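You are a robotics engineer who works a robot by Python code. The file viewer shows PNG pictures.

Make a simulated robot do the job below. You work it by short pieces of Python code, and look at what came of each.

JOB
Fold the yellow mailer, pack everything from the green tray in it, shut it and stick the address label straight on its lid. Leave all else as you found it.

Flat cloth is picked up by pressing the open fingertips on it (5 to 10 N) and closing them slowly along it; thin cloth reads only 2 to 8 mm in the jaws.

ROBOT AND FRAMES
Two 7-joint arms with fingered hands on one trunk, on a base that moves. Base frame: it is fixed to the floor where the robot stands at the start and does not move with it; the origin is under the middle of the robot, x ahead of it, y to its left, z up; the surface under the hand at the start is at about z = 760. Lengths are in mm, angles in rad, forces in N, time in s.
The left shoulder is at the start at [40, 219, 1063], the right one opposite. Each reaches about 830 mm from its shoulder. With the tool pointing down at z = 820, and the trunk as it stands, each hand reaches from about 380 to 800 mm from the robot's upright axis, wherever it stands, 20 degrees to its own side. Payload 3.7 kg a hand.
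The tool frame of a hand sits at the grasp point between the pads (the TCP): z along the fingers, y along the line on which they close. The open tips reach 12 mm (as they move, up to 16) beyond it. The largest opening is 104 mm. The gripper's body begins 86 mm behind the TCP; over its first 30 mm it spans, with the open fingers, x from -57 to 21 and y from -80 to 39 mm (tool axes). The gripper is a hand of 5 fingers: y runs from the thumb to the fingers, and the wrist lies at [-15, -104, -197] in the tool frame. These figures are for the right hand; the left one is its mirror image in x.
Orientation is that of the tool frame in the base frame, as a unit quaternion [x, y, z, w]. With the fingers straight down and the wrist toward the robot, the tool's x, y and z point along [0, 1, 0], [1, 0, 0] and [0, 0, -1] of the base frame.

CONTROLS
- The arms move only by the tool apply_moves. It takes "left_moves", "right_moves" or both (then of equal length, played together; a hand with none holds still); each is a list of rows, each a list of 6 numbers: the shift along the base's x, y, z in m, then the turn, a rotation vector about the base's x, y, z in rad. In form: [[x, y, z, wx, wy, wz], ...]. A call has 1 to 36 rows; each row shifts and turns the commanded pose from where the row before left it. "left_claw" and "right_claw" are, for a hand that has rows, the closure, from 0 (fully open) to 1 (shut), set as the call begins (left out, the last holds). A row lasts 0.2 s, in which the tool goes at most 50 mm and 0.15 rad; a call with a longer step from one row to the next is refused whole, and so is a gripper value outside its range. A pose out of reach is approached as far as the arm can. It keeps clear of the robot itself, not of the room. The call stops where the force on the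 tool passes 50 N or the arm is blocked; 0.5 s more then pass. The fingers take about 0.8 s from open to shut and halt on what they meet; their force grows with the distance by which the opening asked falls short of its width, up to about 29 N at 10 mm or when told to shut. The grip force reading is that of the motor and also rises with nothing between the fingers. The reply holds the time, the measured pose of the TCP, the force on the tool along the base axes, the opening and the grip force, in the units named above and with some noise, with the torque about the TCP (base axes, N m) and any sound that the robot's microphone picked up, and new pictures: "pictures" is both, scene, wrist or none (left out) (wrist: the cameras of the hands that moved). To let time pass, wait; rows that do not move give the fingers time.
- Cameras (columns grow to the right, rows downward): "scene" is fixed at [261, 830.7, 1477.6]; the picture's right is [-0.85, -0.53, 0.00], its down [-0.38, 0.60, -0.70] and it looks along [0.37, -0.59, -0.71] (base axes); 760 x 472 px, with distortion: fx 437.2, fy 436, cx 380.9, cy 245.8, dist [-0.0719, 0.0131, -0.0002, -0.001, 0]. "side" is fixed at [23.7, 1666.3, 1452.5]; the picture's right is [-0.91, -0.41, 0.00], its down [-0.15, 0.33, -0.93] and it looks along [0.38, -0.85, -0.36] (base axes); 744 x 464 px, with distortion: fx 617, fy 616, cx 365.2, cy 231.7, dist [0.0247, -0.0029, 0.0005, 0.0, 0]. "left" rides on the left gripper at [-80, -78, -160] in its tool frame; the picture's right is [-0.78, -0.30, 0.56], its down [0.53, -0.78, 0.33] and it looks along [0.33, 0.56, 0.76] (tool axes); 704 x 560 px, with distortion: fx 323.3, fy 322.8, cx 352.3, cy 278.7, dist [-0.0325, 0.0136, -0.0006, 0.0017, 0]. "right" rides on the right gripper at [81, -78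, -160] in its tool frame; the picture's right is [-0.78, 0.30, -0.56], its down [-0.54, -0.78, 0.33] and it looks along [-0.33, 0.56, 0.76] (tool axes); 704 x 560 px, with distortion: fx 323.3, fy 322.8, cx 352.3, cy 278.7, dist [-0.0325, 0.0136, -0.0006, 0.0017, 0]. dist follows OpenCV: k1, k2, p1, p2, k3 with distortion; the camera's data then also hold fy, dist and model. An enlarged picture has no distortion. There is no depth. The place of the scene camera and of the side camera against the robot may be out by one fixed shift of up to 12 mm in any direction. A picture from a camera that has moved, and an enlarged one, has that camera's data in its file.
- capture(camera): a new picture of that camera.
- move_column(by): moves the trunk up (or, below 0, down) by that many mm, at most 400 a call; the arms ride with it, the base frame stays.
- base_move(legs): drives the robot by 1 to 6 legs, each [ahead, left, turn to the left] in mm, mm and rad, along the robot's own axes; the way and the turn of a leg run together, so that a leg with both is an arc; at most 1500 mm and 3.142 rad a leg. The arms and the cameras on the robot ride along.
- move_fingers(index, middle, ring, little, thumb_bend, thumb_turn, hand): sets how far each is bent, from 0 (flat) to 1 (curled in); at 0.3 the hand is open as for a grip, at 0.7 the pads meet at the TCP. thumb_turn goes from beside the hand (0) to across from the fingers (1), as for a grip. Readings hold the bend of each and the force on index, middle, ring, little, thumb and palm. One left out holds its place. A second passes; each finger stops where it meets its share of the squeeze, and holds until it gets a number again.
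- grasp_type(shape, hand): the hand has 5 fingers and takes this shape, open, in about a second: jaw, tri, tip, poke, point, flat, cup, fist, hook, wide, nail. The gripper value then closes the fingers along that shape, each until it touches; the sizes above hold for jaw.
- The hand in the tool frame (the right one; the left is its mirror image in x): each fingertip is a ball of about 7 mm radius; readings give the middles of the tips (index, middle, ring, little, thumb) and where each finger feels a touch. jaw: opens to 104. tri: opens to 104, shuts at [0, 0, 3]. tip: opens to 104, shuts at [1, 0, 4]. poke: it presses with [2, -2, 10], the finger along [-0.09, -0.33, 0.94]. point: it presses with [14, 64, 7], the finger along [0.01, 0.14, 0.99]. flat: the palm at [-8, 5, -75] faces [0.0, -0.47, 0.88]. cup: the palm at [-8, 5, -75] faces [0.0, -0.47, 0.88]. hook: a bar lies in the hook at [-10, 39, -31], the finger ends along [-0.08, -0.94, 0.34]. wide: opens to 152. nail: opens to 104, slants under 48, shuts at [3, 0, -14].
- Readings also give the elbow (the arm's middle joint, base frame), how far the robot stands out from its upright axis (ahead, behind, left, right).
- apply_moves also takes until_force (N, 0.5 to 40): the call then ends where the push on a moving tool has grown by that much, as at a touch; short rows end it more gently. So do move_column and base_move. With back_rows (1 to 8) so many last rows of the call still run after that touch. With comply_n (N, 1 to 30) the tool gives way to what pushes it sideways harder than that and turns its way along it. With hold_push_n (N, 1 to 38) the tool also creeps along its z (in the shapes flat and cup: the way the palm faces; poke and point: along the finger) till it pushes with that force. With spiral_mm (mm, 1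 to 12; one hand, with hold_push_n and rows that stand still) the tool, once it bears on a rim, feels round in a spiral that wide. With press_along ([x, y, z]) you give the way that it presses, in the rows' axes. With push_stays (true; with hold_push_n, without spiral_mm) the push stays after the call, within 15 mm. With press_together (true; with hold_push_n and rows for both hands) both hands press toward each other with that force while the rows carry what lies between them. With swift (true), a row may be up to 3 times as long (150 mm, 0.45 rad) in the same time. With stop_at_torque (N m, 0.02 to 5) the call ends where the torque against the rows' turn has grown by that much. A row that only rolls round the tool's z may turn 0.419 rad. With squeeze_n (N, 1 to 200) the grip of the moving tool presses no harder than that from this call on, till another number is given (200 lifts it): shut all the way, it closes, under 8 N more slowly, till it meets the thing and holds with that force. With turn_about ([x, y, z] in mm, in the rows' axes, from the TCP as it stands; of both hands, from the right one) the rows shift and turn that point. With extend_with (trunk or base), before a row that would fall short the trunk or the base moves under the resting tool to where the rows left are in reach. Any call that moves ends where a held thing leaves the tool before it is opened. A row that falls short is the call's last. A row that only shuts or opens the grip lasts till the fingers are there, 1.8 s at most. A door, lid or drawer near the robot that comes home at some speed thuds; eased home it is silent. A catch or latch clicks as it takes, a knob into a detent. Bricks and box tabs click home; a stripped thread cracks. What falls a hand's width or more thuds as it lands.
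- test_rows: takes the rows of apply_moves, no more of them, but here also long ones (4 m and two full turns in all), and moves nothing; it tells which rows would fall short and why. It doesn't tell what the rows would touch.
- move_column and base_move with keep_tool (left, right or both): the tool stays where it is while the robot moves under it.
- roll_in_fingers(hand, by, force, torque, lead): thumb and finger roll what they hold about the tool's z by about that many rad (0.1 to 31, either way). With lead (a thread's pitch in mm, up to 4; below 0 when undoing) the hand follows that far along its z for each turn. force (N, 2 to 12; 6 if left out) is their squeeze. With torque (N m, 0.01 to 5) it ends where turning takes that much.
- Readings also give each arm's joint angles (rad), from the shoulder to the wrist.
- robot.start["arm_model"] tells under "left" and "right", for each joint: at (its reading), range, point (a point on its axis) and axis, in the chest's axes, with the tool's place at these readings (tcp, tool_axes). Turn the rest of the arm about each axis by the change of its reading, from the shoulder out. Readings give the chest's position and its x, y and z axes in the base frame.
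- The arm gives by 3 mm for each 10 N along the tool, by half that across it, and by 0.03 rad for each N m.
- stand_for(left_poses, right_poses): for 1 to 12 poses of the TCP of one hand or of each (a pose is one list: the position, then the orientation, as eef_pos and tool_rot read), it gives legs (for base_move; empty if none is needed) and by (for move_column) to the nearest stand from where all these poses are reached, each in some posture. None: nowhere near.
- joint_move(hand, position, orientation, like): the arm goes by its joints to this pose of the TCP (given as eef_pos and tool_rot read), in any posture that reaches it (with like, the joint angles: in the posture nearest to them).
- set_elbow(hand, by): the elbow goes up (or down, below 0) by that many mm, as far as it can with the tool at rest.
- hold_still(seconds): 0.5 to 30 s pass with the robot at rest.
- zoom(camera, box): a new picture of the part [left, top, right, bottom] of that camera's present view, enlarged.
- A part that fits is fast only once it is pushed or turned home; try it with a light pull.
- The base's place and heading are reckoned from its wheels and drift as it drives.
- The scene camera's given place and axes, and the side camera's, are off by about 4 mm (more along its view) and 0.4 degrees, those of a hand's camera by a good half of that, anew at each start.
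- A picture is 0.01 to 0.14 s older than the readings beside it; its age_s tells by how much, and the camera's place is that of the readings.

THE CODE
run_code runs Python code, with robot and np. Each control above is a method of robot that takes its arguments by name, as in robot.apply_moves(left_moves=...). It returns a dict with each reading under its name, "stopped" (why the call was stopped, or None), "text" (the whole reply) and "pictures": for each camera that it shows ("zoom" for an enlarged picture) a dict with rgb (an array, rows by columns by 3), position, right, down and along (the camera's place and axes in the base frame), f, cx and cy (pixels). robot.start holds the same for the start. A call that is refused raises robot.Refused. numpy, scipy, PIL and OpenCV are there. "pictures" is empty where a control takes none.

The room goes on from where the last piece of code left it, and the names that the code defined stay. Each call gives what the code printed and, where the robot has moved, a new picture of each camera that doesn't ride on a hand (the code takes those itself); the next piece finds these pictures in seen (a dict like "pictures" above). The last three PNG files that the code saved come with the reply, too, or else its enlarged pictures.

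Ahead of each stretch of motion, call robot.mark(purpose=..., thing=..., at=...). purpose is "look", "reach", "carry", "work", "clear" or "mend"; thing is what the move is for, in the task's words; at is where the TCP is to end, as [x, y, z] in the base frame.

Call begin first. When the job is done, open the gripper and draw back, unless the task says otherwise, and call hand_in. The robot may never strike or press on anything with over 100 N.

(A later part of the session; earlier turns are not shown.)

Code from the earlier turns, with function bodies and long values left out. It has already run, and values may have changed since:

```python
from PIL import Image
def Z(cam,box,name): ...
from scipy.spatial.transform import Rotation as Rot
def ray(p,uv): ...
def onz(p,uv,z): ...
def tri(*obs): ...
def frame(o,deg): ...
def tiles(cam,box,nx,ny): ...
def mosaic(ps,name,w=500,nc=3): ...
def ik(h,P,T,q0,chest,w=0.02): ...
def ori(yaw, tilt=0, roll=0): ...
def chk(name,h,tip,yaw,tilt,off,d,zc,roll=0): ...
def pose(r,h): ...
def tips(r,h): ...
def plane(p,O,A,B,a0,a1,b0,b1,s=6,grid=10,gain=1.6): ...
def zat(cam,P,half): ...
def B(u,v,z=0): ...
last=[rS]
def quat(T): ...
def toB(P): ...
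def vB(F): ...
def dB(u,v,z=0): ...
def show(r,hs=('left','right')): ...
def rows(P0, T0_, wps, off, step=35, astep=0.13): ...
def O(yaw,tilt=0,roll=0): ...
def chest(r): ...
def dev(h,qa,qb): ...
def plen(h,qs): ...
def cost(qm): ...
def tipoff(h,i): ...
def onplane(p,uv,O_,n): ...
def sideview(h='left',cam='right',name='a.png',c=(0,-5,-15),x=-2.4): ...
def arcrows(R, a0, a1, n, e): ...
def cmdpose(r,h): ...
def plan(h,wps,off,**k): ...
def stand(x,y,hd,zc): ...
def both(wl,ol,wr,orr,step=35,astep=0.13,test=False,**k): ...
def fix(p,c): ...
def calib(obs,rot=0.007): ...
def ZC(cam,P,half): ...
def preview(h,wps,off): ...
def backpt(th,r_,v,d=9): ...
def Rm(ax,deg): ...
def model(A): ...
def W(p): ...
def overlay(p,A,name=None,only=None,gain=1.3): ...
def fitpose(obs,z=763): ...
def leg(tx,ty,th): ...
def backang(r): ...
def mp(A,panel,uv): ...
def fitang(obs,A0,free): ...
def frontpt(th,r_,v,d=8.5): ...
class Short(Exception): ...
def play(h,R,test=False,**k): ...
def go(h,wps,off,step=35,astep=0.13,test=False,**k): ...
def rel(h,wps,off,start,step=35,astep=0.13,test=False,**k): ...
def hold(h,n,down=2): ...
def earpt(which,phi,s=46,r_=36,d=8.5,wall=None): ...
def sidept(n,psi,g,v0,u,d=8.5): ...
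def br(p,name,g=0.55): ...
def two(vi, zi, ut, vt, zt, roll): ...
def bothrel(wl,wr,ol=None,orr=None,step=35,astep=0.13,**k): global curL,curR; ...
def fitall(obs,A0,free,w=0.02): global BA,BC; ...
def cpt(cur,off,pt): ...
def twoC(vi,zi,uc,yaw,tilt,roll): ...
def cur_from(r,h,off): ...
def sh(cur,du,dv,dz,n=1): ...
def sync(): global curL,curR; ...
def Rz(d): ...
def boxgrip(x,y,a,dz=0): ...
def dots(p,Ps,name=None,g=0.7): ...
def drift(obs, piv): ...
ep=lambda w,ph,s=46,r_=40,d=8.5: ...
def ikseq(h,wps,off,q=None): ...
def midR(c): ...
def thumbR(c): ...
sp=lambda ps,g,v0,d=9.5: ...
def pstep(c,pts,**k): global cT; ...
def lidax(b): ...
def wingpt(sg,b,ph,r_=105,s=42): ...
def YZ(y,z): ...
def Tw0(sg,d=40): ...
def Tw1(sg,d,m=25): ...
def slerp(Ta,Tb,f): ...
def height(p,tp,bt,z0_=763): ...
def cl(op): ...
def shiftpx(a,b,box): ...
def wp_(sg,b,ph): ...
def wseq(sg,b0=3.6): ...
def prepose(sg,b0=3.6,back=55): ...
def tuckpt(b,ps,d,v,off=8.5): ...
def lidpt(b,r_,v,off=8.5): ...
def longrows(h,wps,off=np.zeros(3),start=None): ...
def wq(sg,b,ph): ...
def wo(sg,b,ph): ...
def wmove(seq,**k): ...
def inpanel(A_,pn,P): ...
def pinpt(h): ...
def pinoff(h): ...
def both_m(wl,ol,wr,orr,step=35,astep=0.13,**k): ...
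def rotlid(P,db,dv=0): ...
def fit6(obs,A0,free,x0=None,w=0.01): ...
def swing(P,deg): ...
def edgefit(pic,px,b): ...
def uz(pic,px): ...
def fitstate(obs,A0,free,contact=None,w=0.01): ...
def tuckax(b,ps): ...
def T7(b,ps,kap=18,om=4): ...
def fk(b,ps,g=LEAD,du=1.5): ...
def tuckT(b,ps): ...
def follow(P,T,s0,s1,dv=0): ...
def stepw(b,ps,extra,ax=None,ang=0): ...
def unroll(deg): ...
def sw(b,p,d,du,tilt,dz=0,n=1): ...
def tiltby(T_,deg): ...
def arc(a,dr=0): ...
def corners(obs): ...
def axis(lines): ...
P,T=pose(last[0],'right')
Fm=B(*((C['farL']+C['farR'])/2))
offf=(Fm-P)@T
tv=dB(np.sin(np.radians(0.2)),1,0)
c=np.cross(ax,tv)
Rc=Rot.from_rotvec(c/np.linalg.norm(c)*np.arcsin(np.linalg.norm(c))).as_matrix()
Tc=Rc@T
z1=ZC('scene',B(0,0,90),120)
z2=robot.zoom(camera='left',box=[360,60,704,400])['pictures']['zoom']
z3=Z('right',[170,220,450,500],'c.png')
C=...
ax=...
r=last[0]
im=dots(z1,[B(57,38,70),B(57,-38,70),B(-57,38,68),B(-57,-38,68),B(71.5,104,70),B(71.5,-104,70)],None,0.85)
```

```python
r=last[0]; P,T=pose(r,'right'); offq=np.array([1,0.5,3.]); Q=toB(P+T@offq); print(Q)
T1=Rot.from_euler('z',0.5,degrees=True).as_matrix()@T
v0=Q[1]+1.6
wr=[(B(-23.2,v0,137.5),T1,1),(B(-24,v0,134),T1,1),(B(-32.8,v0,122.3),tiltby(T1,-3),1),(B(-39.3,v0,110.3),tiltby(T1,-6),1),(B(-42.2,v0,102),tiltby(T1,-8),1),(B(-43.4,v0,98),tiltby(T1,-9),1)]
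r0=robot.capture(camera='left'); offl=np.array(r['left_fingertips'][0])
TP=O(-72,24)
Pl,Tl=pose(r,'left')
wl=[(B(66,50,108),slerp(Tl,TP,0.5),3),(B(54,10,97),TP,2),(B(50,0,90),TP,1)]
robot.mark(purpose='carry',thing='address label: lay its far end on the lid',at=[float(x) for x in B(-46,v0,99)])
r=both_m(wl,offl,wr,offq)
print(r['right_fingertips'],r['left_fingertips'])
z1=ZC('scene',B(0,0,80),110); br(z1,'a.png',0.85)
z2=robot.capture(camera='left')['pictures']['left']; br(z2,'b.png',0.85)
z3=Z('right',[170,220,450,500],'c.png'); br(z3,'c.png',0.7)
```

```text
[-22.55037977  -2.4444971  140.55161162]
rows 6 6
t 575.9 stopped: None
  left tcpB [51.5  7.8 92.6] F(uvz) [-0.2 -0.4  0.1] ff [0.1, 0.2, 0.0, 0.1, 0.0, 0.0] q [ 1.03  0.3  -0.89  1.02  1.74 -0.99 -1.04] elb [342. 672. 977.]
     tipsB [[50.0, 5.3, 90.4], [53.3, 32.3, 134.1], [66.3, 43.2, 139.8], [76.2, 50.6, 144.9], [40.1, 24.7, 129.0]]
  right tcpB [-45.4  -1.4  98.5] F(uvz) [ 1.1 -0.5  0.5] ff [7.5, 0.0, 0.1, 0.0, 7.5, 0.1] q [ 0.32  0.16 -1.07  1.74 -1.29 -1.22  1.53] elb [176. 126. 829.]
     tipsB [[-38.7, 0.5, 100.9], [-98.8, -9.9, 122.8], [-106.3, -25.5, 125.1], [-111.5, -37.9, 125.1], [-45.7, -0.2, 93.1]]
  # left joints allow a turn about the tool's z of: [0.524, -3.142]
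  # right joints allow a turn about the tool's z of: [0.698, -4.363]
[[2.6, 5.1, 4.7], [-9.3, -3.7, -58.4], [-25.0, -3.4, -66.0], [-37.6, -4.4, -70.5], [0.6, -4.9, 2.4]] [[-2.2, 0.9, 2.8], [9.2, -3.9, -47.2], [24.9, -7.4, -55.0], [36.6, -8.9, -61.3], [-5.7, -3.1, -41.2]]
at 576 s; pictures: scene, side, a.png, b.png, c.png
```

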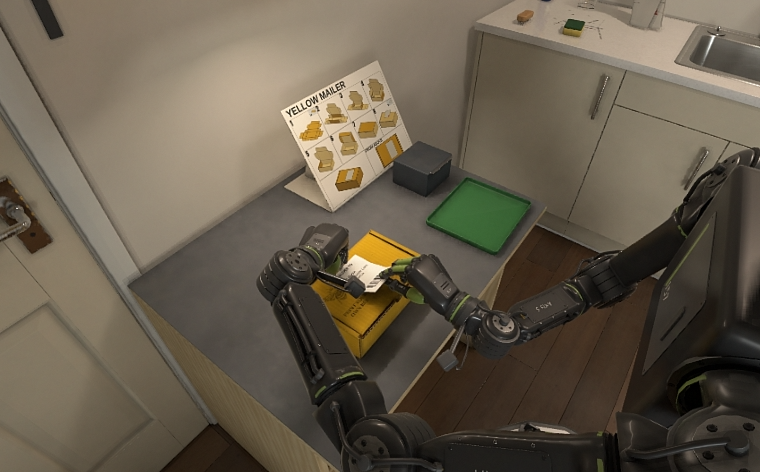

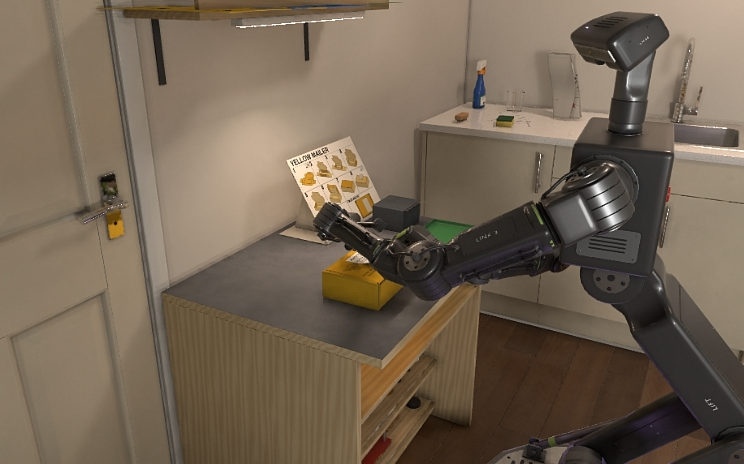

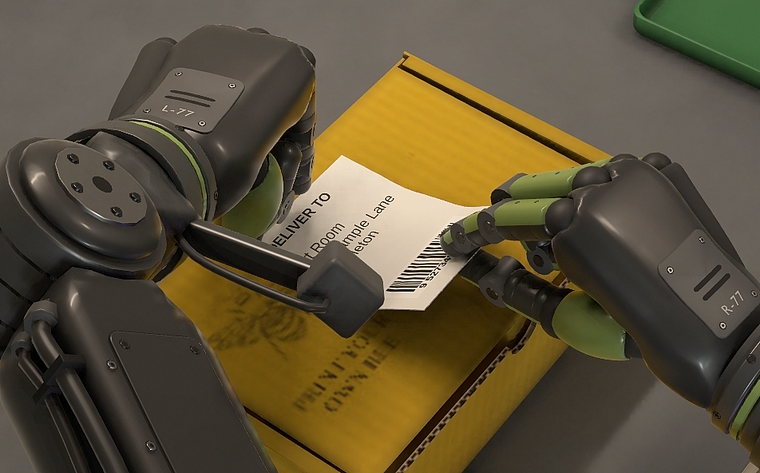

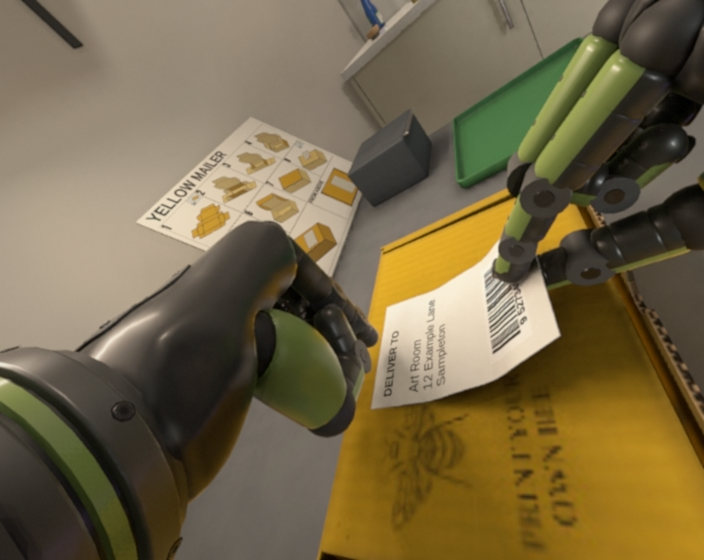

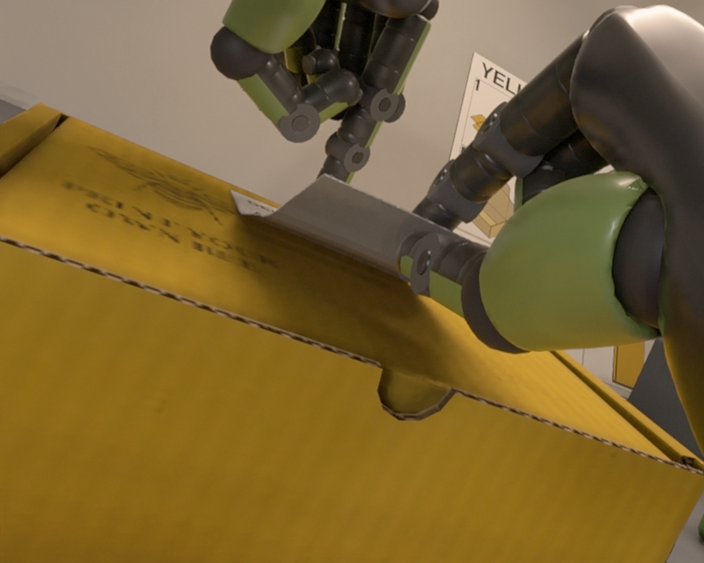

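```python
z2z=robot.zoom(camera='left',box=[310,220,610,560])['pictures']['zoom']; br(z2z,'a.png',0.85)
C=corners(dict(farL=((z2,(371,408)),(z3,(231,190))),farR=((z1,(342,155)),(z2,(386,306))),nearL=((z1,(427,310)),(z2,(560,336)),(z3,(326,173)))))
for n,p,q in (('farL',z2,(371,408)),('farR',z2,(386,306)),('farR scene',z1,(342,155)),('edge pt scene',z1,(262,240)),('lidBR',z2,(381,253)),('lid back pt',z2,(319,552)),('lidBR scene',z1,(398,64))):
    print(n,toB(onz(p,q,830.5)).round(1))
z3z=Z('right',[240,280,360,360],'b.png'); br(z3z,'b.png',0.7)
```

```text
farL [51.8 38.7 71.6] [0.8, 0.8]
farR [ 57.8 -40.5  66.8] [0.5, 0.5]
nearL [-51.9  37.8 102.9] [0.7, 1.6, 1.0]
farL [52.6 39.  70.5]
farR [ 54.1 -36.8  70.5]
farR scene [ 56.  -37.6  70.5]
edge pt scene [52.5 28.2 70.5]
lidBR [  70.3 -104.3   70.5]
lid back pt [ 69.6 105.8  70.5]
lidBR scene [  72.6 -105.9   70.5]
at 576 s; pictures: a.png, b.png
```

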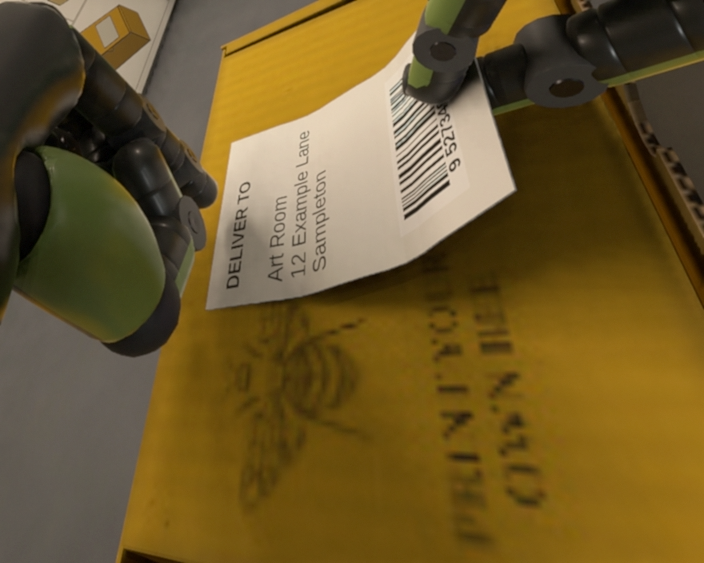

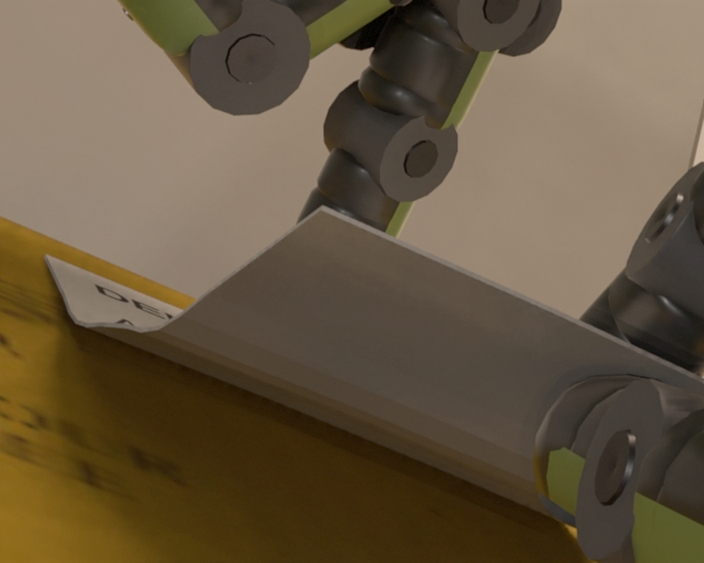

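```python
r=last[0]; offl=np.array(r['left_fingertips'][0]); P,T=pose(r,'right'); Q=toB(P+T@offq); print(Q)
robot.mark(purpose='work',thing='address label: press its far end onto the lid',at=[float(x) for x in B(47,0,79)])
wl=[(B(48,1,83),TP,1),(B(47,0.5,79),TP,1),(B(47,0.5,77.5),TP,1)]
wr=[(B(-43.3,Q[1],93.5),T,1),(B(-44.2,Q[1],90),T,1),(B(-44.3,Q[1],89),T,1)]
r=both_m(wl,offl,wr,offq)
print(r.get('left_touch'))
z2z=robot.zoom(camera='left',box=[310,200,610,540])['pictures']['zoom']; br(z2z,'a.png',0.85)
z3z=Z('right',[210,250,450,430],'b.png'); br(z3z,'b.png',0.7)
```

```text
[-42.51776696  -0.47878939  97.57379965]
rows 3 3
t 576.7 stopped: None
  left tcpB [47.1  3.1 80.4] F(uvz) [0.9 0.1 0.2] ff [0.4, 0.0, 0.0, 0.1, 0.0, 0.0] q [ 1.    0.29 -0.89  1.01  1.73 -0.97 -1.06] elb [340. 671. 973.]
     tipsB [[45.6, 0.5, 78.2], [48.9, 27.6, 121.9], [61.9, 38.5, 127.6], [71.8, 45.8, 132.7], [35.7, 19.9, 116.8]]
  right tcpB [-46.8  -1.1  91.6] F(uvz) [-0.7  0.2  0.3] ff [7.8, 0.0, 0.0, 0.1, 7.6, 0.0] q [ 0.32  0.17 -1.09  1.72 -1.3  -1.23  1.57] elb [178. 122. 829.]
     tipsB [[-40.0, 0.9, 94.0], [-100.1, -9.6, 115.9], [-107.6, -25.2, 118.2], [-112.8, -37.6, 118.2], [-47.0, 0.1, 86.2]]
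  # left joints allow a turn about the tool's z of: [0.524, -3.142]
  # right joints allow a turn about the tool's z of: [0.698, -5.76]
[[-2.6, -2.4, 8.7], None, None, None, None]
at 577 s; pictures: scene, side, a.png, b.png
```

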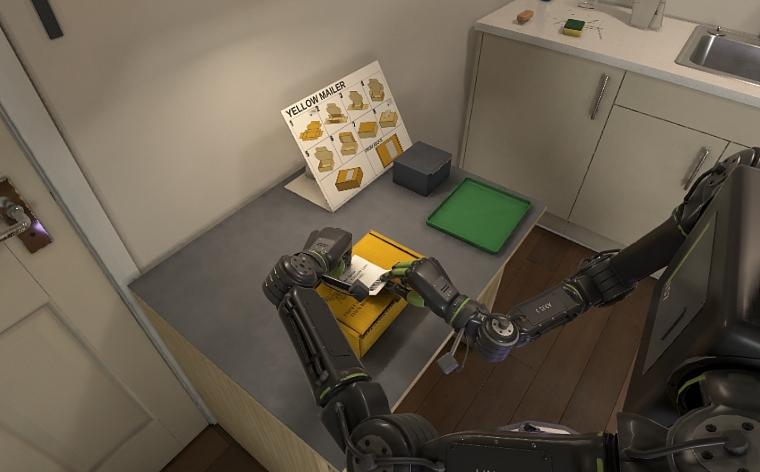

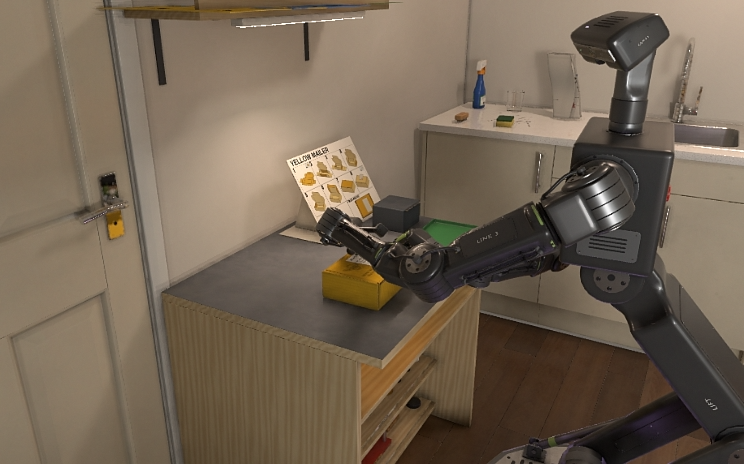

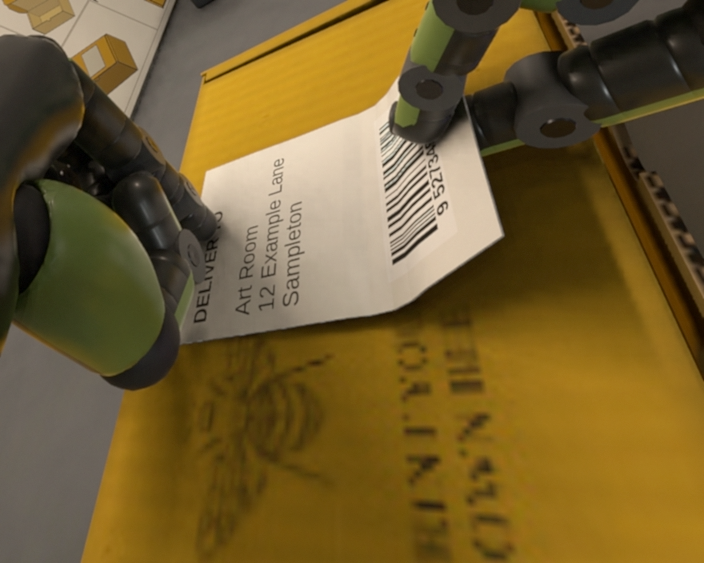

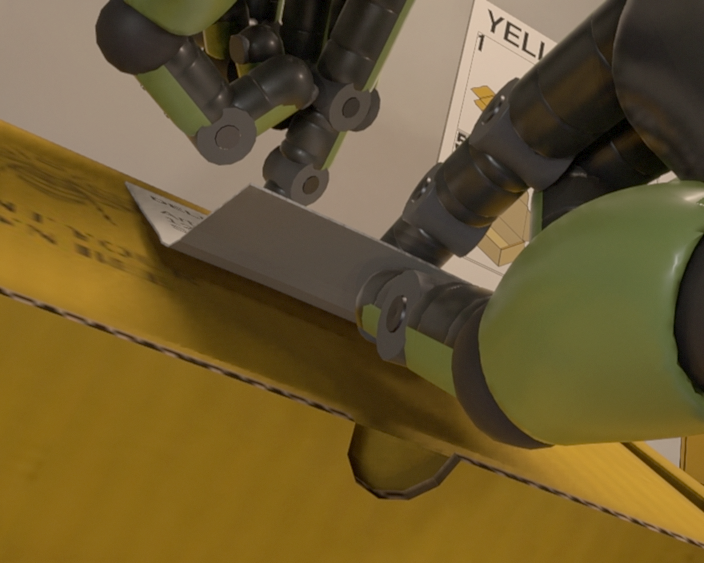

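```python
robot.mark(purpose='work',thing='address label: rub it down along its middle',at=[float(x) for x in B(-8,3,78)])
def rw(du,dv=0,dz=0): return [float(x) for x in dB(du,dv,dz)/1000]+[0,0,0]
R=[rw(1.5,0,-1.0),rw(0),rw(0)]+[rw(-7,0,-0.2)]*8
r=robot.apply_moves(left_moves=R,hold_push_n=4,press_along=[0,0,-1]); show(r)
z2z=robot.zoom(camera='left',box=[230,160,610,540])['pictures']['zoom']; br(z2z,'a.png',0.85)
z3z=Z('right',[210,250,450,430],'b.png'); br(z3z,'b.png',0.7)
z1=ZC('scene',B(0,0,80),110); br(z1,'c.png',0.85)
```

```text
t 579.4 stopped: None
  left tcpB [-4.8  2.  77.7] F(uvz) [1.1 1.3 4.2] ff [3.5, 0.0, 0.1, 0.1, 0.0, 0.0] q [ 0.88  0.43 -0.91  1.34  1.64 -0.89 -0.88] elb [310. 710. 950.]
     tipsB [[-6.6, -0.1, 75.7], [-3.3, 26.7, 119.1], [9.7, 37.7, 124.8], [19.5, 45.1, 129.9], [-16.4, 19.0, 113.9]]
  right tcpB [-46.5  -1.3  91.1] F(uvz) [ 1.2  0.4 -1.9] ff [8.1, 0.1, 0.0, 0.0, 8.9, 0.1] q [ 0.32  0.17 -1.08  1.72 -1.29 -1.23  1.57] elb [178. 122. 829.]
     tipsB [[-39.7, 0.7, 93.5], [-99.7, -9.9, 115.5], [-107.2, -25.5, 117.8], [-112.4, -37.9, 117.8], [-46.7, -0.1, 85.7]]
  # left joints allow a turn about the tool's z of: [1.396, -4.014]
at 579 s; pictures: scene, side, a.png, b.png, c.png
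```

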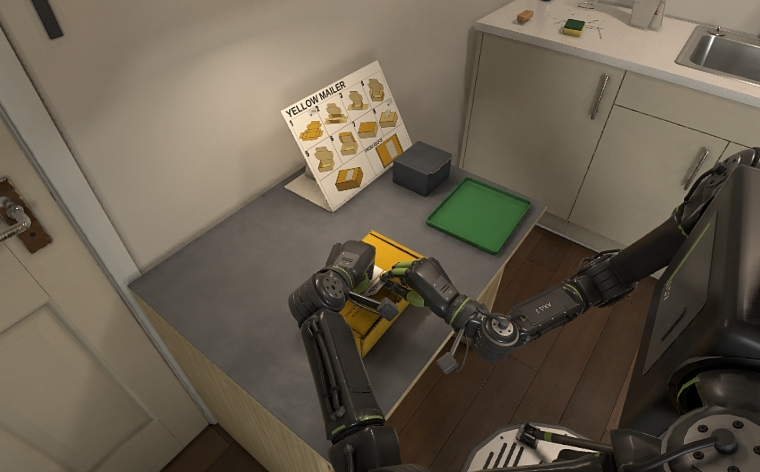

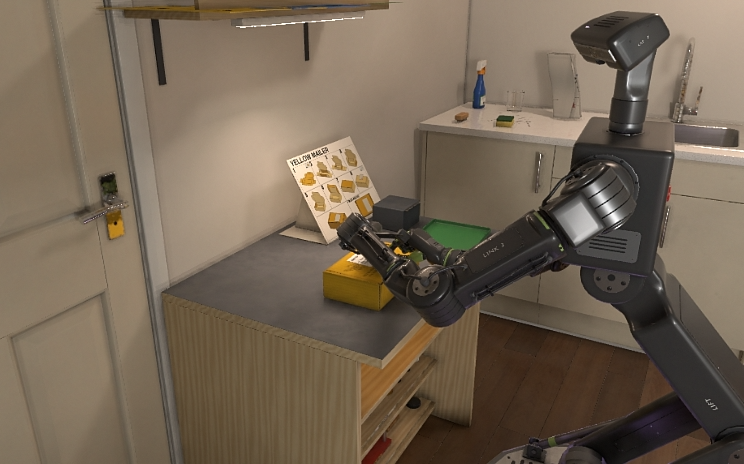

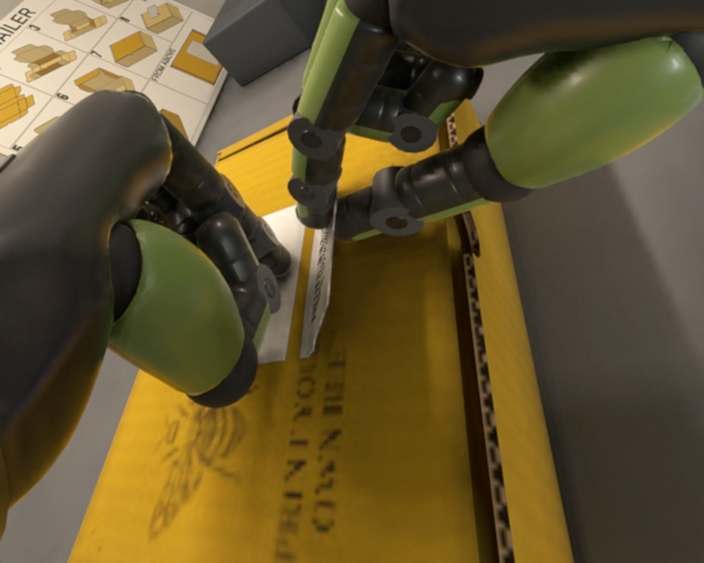

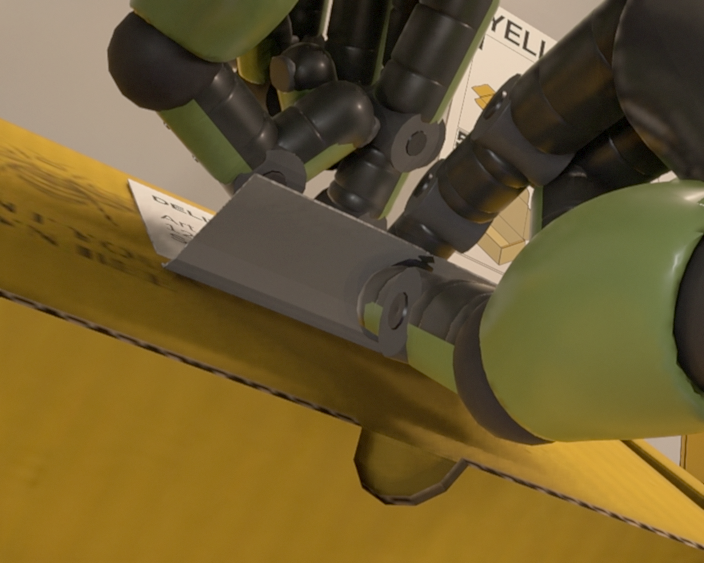

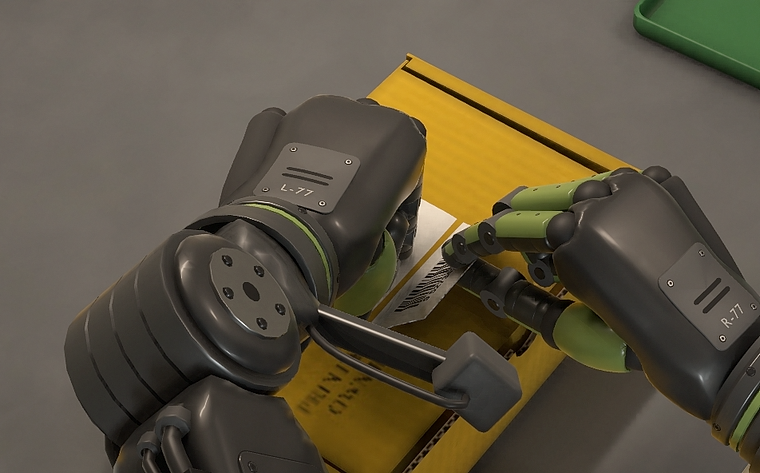

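```python
za=robot.zoom(camera='left',box=[345,255,445,375])['pictures']['zoom']; br(za,'a.png',0.7)
zb_=Z('right',[245,290,325,370],'b.png'); br(zb_,'b.png',0.6)
zc=ZC('scene',B(-25,0,75),45); br(zc,'c.png',0.8)
for n,q in (('flat end L',(286,360)),('tab foot L',(300,358)),('flat end R',(305,228))): print(n,toB(onz(z2z,q,829)).round(1))
```

```text
flat end L [-17.6  40.   69. ]
tab foot L [-23.6  39.9  69. ]
flat end R [-16.5 -18.5  69. ]
at 579 s; pictures: a.png, b.png, c.png
```

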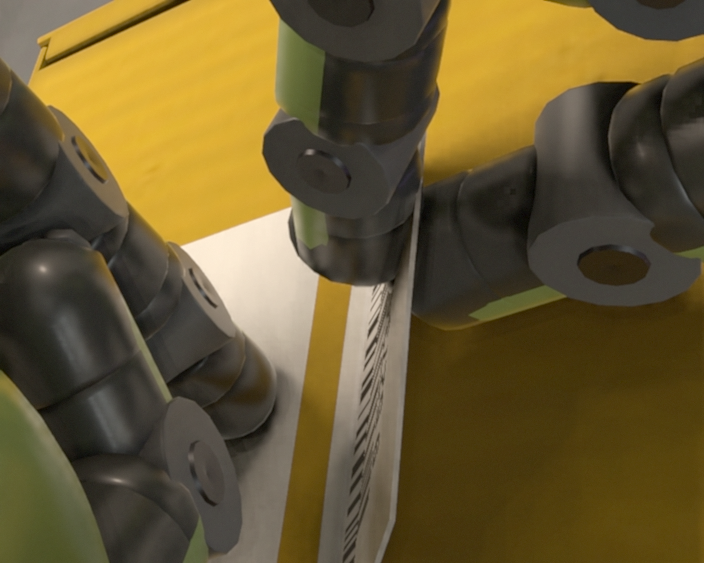

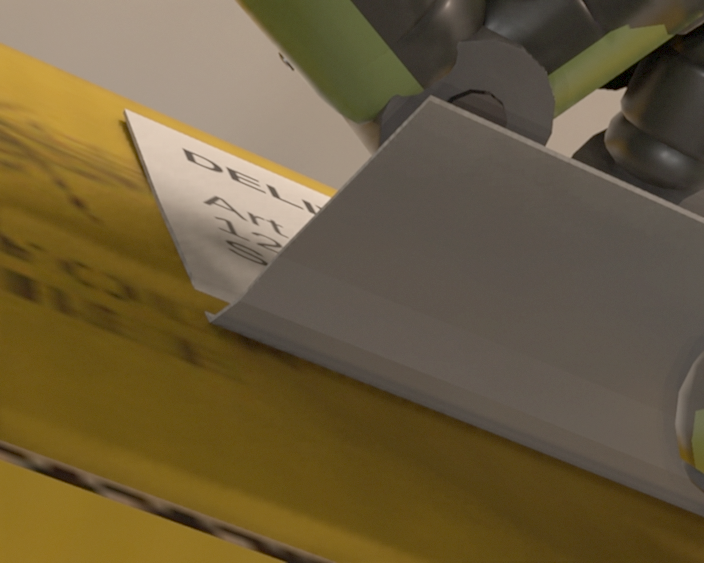

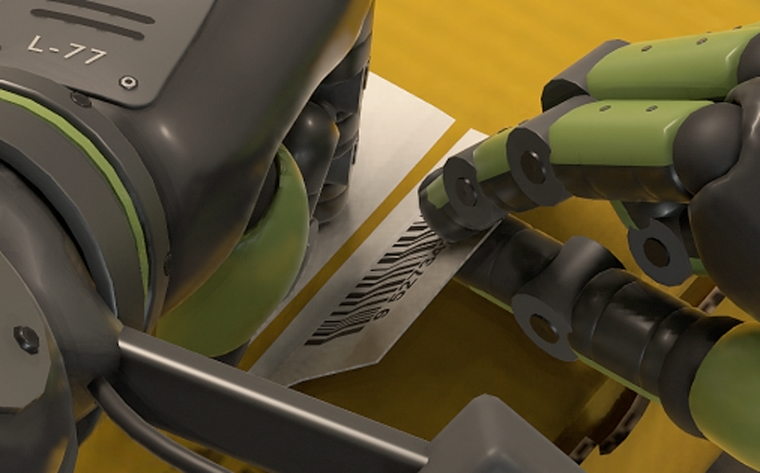

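```python
P,T=pose(last[0],'right')
robot.mark(purpose='clear',thing='address label: let go of its end',at=[float(x) for x in B(-140,-45,135)])
r=robot.move_fingers(index=0.62,hand='right'); show(r,('right',))
P,T=pose(r,'right'); Q=toB(P)
try:
    r=go('right',[(B(Q[0]-9,Q[1],Q[2]+3),T,1),(B(Q[0]-28,Q[1]-2,Q[2]+11),T,1),(B(Q[0]-58,Q[1]-16,Q[2]+26),T,1),(B(-140,-45,135),T,1)],[0,0,0],step=48)
except Short as e: print(e)
show(last[0],('left',))
z2z=robot.zoom(camera='left',box=[230,160,610,540])['pictures']['zoom']; br(z2z,'a.png',0.85)
z3=robot.capture(camera='right')['pictures']['right']; br(z3,'b.png',0.7)
z1=ZC('scene',B(-20,0,75),80); br(z1,'c.png',0.85)
```

```text
t 580.7 stopped: None
  right tcpB [-46.7  -1.2  91.7] F(uvz) [0.3 0.2 0.2] ff [0.0, 0.0, 0.1, 0.0, 1.0, 0.0] q [ 0.32  0.17 -1.08  1.72 -1.3  -1.23  1.57] elb [178. 122. 829.]
     tipsB [[-36.3, -2.0, 101.3], [-100.0, -9.7, 116.0], [-107.5, -25.3, 118.3], [-113.1, -35.4, 117.7], [-46.9, 0.0, 86.3]]
t 582.4 stopped: None
  right tcpB [-141.9  -42.7  132. ] F(uvz) [ 0.4  0.6 -0.3] ff [0.0, 0.0, 0.0, 0.1, 0.0, 0.1] q [ 0.14  0.31 -1.15  2.13 -1.36 -1.34  1.38] elb [123.  81. 822.]
     tipsB [[-129.5, -42.1, 144.8], [-196.2, -50.5, 156.9], [-202.7, -66.9, 158.7], [-208.2, -77.1, 158.1], [-142.1, -41.6, 126.6]]
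  # right joints allow a turn about the tool's z of: [1.047, -5.236]
t 582.4 stopped: None
  left tcpB [-6.4  2.9 76.8] F(uvz) [-1.2  1.1  2.6] ff [2.8, 0.1, 0.1, 0.0, 0.0, 0.0] q [ 0.88  0.43 -0.91  1.34  1.64 -0.89 -0.88] elb [312. 714. 949.]
     tipsB [[-6.6, -2.9, 75.4], [-4.6, 27.6, 118.2], [8.4, 38.5, 123.9], [18.3, 45.9, 128.9], [-17.8, 19.9, 113.1]]
  # right joints allow a turn about the tool's z of: [1.047, -5.236]
at 582 s; pictures: scene, side, a.png, b.png, c.png
```

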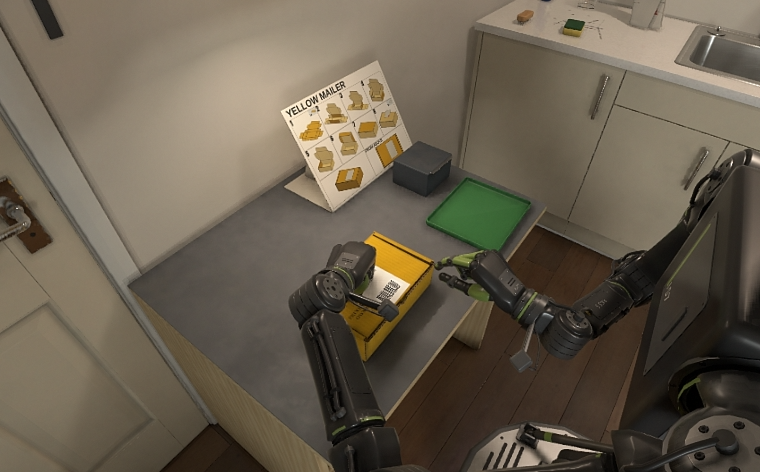

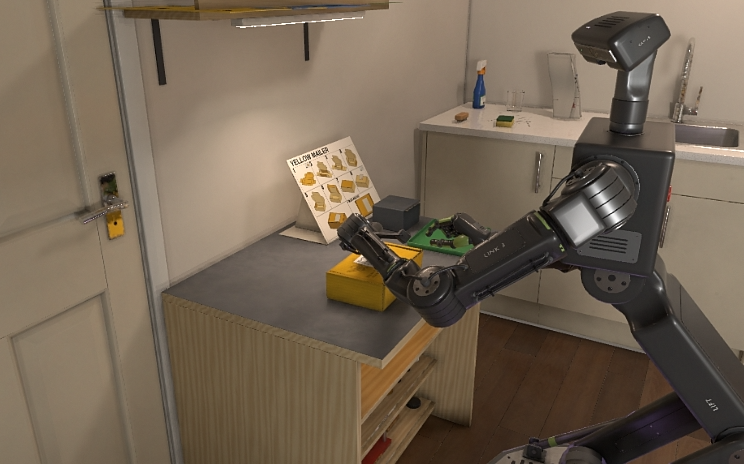

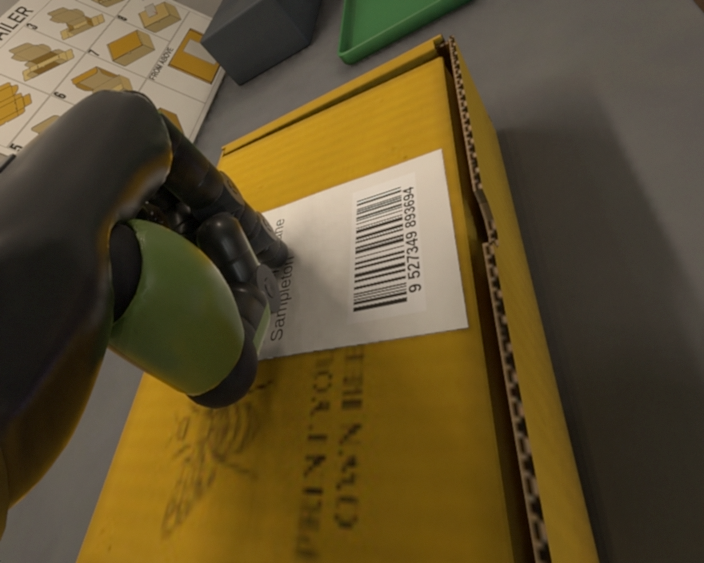

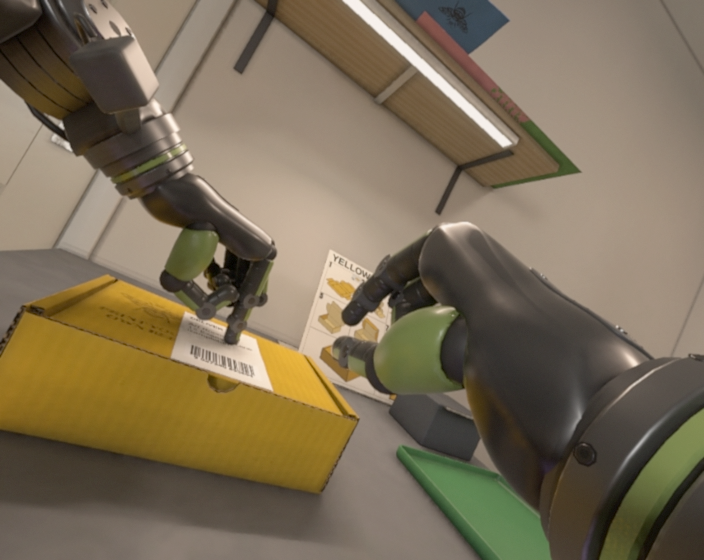

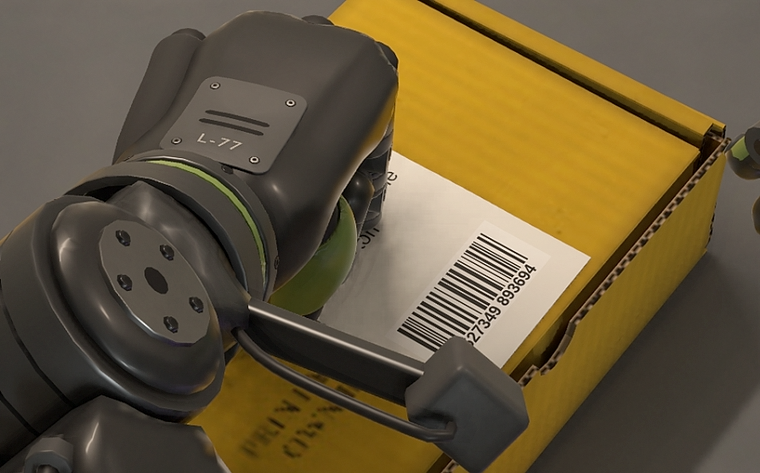

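```python
z3z=Z('right',[90,265,370,465],'b.png'); br(z3z,'b.png',0.7)
z2n=robot.zoom(camera='left',box=[400,180,560,420])['pictures']['zoom']; br(z2n,'a.png',0.85)
for n,p,q,z in (('nearL',z2z,(468,327),67.5),('nearR',z2z,(441,149),67.5),('lidFR',z2z,(443,55),67),('lidBR',z2z,(222,157),70),('lid front pt',z2z,(520,560),67),('lid back pt',z2z,(78,560),70),('nearR s',z1,(590,256),67.5),('lidFR s',z1,(700,150),67),('edge pt s',z1,(394,151),69)):
    print(n,toB(onz(p,q,760+z)).round(1))
```

```text
nearL [-81.9  37.1  67.5]
nearR [-79.6 -37.1  67.5]
lidFR [ -84.9 -100.7   67. ]
lidBR [  57.9 -101.4   70. ]
lid front pt [-86.4  87.2  67. ]
lid back pt [ 57.5 103.2  70. ]
nearR s [-76.5 -39.6  67.5]
lidFR s [ -81.4 -103.4   67. ]
edge pt s [  5.1 -38.3  69. ]
at 582 s; pictures: b.png, a.png
```

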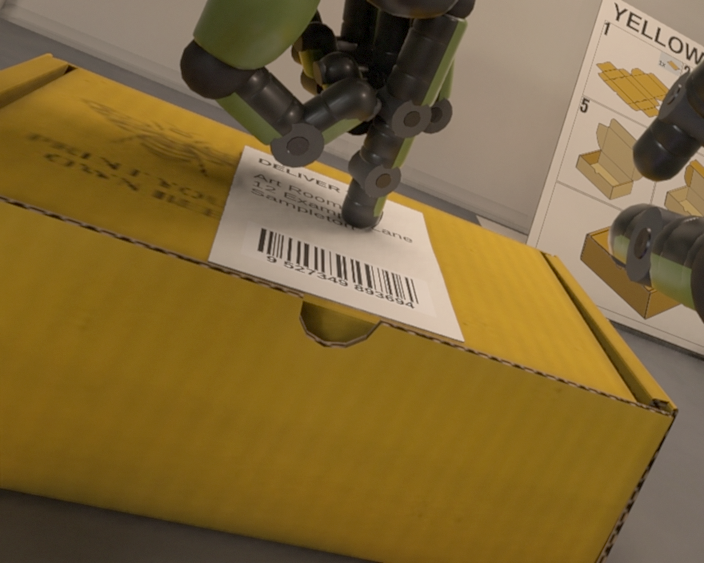

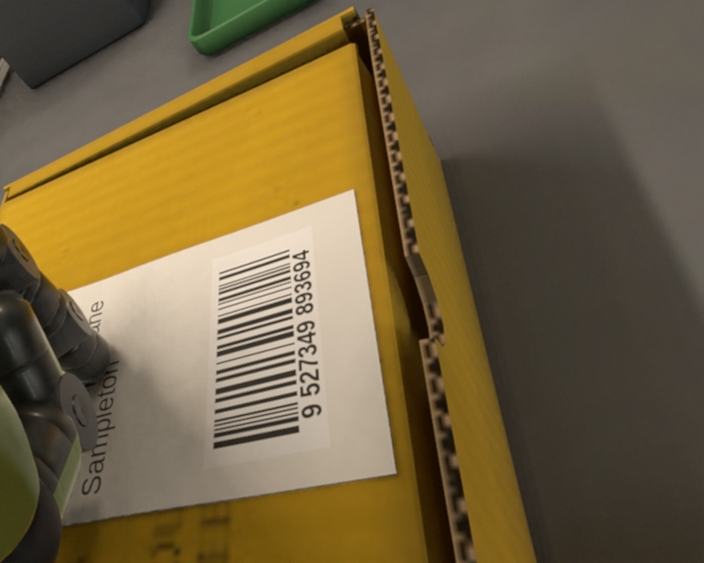

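```python
z3f=Z('right',[165,300,285,400],'a.png'); br(z3f,'a.png',0.7)
zsd=ZC('side',B(0,20,70),80); br(zsd,'b.png',0.75)
for z in (69,70,71):
    print(z,[toB(onz(z3z,q,760+z)).round(1).tolist() for q in ((245,146),(423,212),(73,67),(541,253))])
Q,e=tri((z3z,(208,261)),(z2z,(468,327))); print('nearL',toB(Q).round(1),e)
Q,e=tri((z3z,(464,341)),(z2z,(441,149)),(z1,(590,256))); print('nearR',toB(Q).round(1),e)
Q,e=tri((z3z,(541,253)),(z2z,(222,157))); print('lidBR',toB(Q).round(1),e)
```

```text
69 [[45.0, 37.1, 69.0], [50.5, -42.2, 69.0], [64.6, 106.0, 69.0], [60.6, -107.1, 69.0]]
70 [[40.6, 37.2, 70.0], [46.1, -41.1, 70.0], [60.0, 105.3, 70.0], [56.1, -105.3, 70.0]]
71 [[36.2, 37.3, 71.0], [41.6, -40.0, 71.0], [55.4, 104.5, 71.0], [51.5, -103.4, 71.0]]
nearL [-81.   35.3  65.8] [0.8, 0.8]
nearR [-77.2 -40.9  65.4] [0.6, 1.6, 1.5]
lidBR [  62.8 -107.5   67.7] [1.0, 1.0]
at 582 s; pictures: a.png, b.png
```

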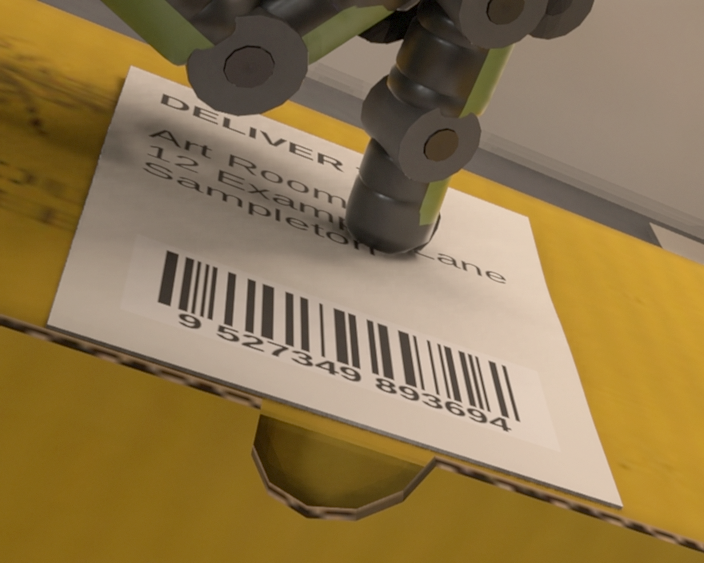

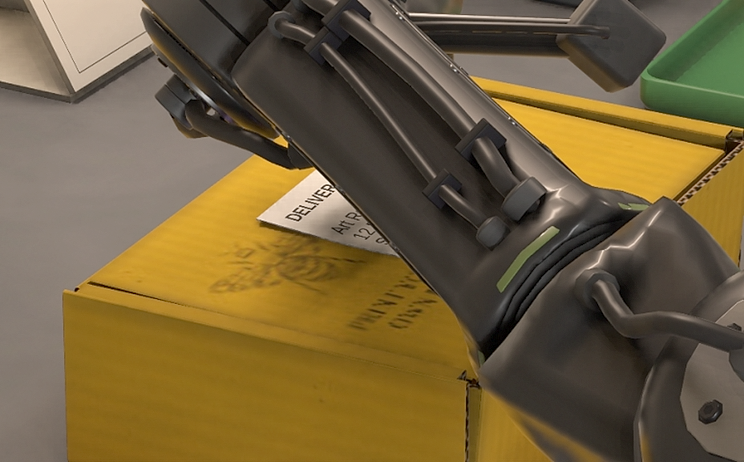

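```python
Q,e=tri((z3z,(245,146)),(zsd,(257,219))); print('farL',toB(Q).round(1),e)
robot.mark(purpose='mend',thing='address label: ease it back toward the middle of the lid',at=[float(x) for x in B(5,3,77)])
r=robot.apply_moves(left_moves=[rw(3,0,0.1)]*4,hold_push_n=2.5,press_along=[0,0,-1]); show(r,('left',))
z2z=robot.zoom(camera='left',box=[230,160,610,540])['pictures']['zoom']; br(z2z,'a.png',0.85)
z3f=Z('right',[165,300,285,400],'b.png'); br(z3f,'b.png',0.7)
zsd=ZC('side',B(0,20,70),80); br(zsd,'c.png',0.75)
```

```text
farL [34.9 37.4 71.2] [0.1, 0.1]
t 583.7 stopped: None
  left tcpB [ 4.5  2.1 77.5] F(uvz) [-1.2 -0.2  3.6] ff [3.6, 0.1, 0.1, 0.0, 0.1, 0.0] q [ 0.9   0.4  -0.9   1.28  1.66 -0.91 -0.92] elb [314. 706. 951.]
     tipsB [[4.3, -3.7, 76.1], [6.4, 26.8, 118.9], [19.4, 37.7, 124.6], [29.3, 45.1, 129.7], [-6.8, 19.2, 113.8]]
  # left joints allow a turn about the tool's z of: [1.047, -3.665]
at 584 s; pictures: scene, side, a.png, b.png, c.png
```

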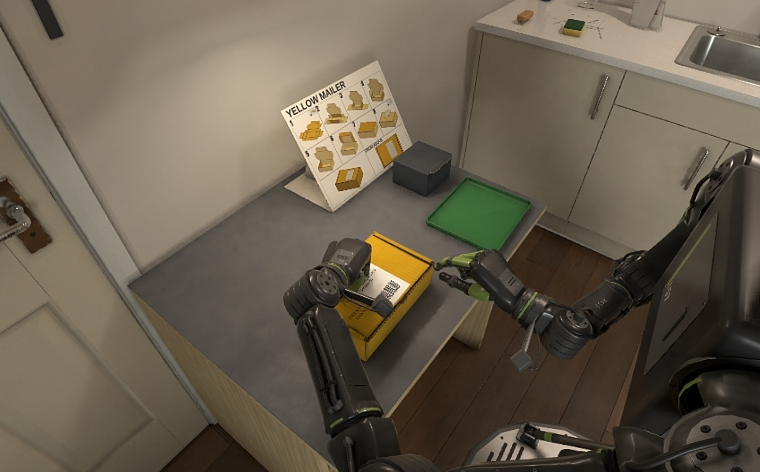

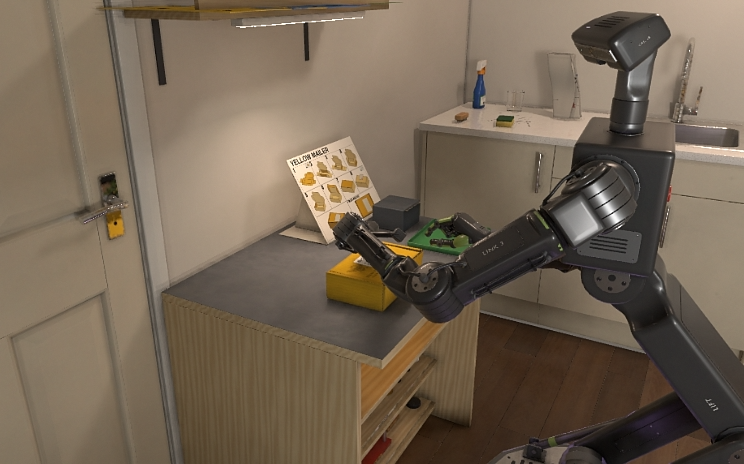

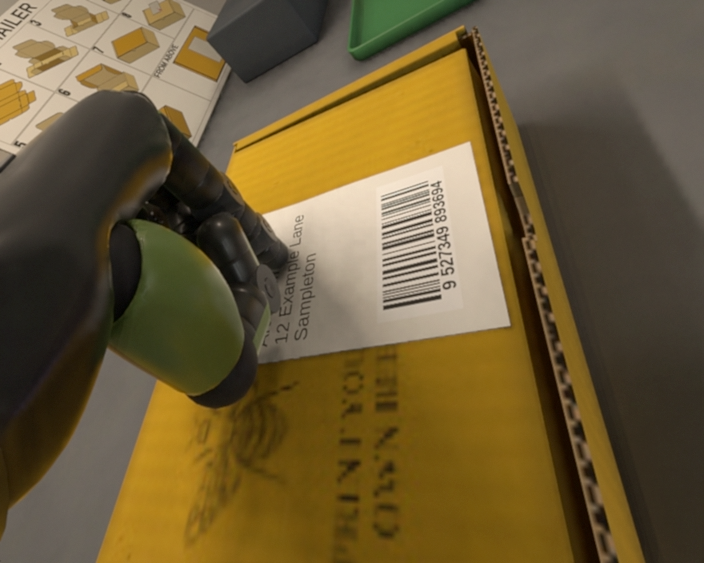

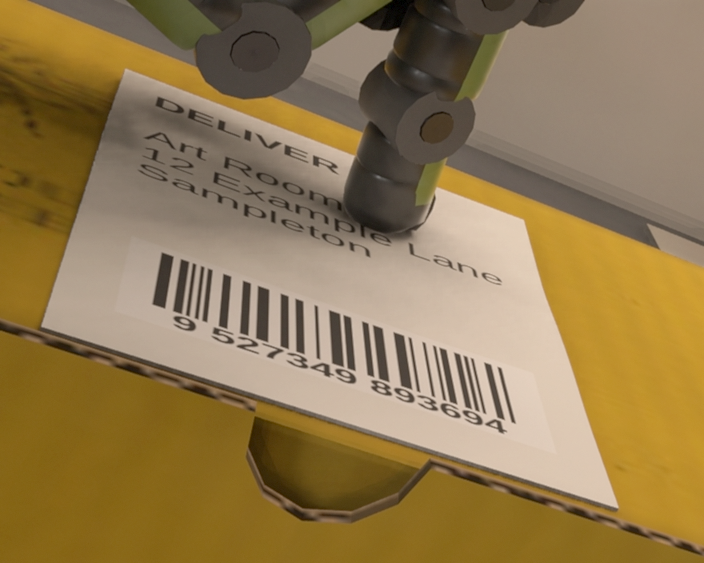

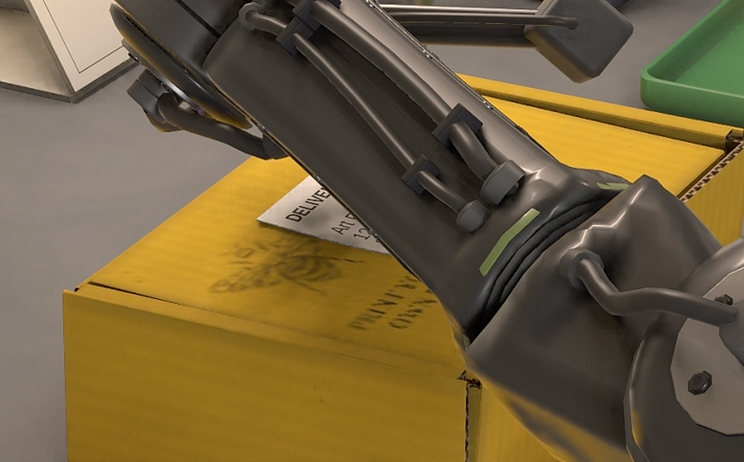

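```python
robot.mark(purpose='work',thing='address label: rub its far end down',at=[float(x) for x in B(30,3,77)])
r=robot.apply_moves(left_moves=[rw(3,0.5,-0.3)]+[rw(5.8,0.5,0.15)]*4+[rw(0)]*2,hold_push_n=6,press_along=[0,0,-1]); show(r,('left',))
z2z=robot.zoom(camera='left',box=[300,160,680,540])['pictures']['zoom']; br(z2z,'a.png',0.85)
z3f=Z('right',[165,300,285,400],'b.png'); br(z3f,'b.png',0.7)
zsd=ZC('side',B(0,20,70),80); br(zsd,'c.png',0.75)
```

```text
t 585.2 stopped: None
  left tcpB [30.9  3.8 78.2] F(uvz) [-1.1 -1.   5.4] ff [5.8, 0.0, 0.0, 0.0, 0.0, 0.1] q [ 0.95  0.33 -0.87  1.11  1.7  -0.95 -1.02] elb [332. 681. 960.]
     tipsB [[30.6, -0.8, 76.0], [32.7, 28.6, 119.5], [45.7, 39.5, 125.1], [55.7, 46.9, 130.2], [19.5, 21.0, 114.5]]
  # left joints allow a turn about the tool's z of: [0.698, -3.316]
at 585 s; pictures: scene, side, a.png, b.png, c.png
```

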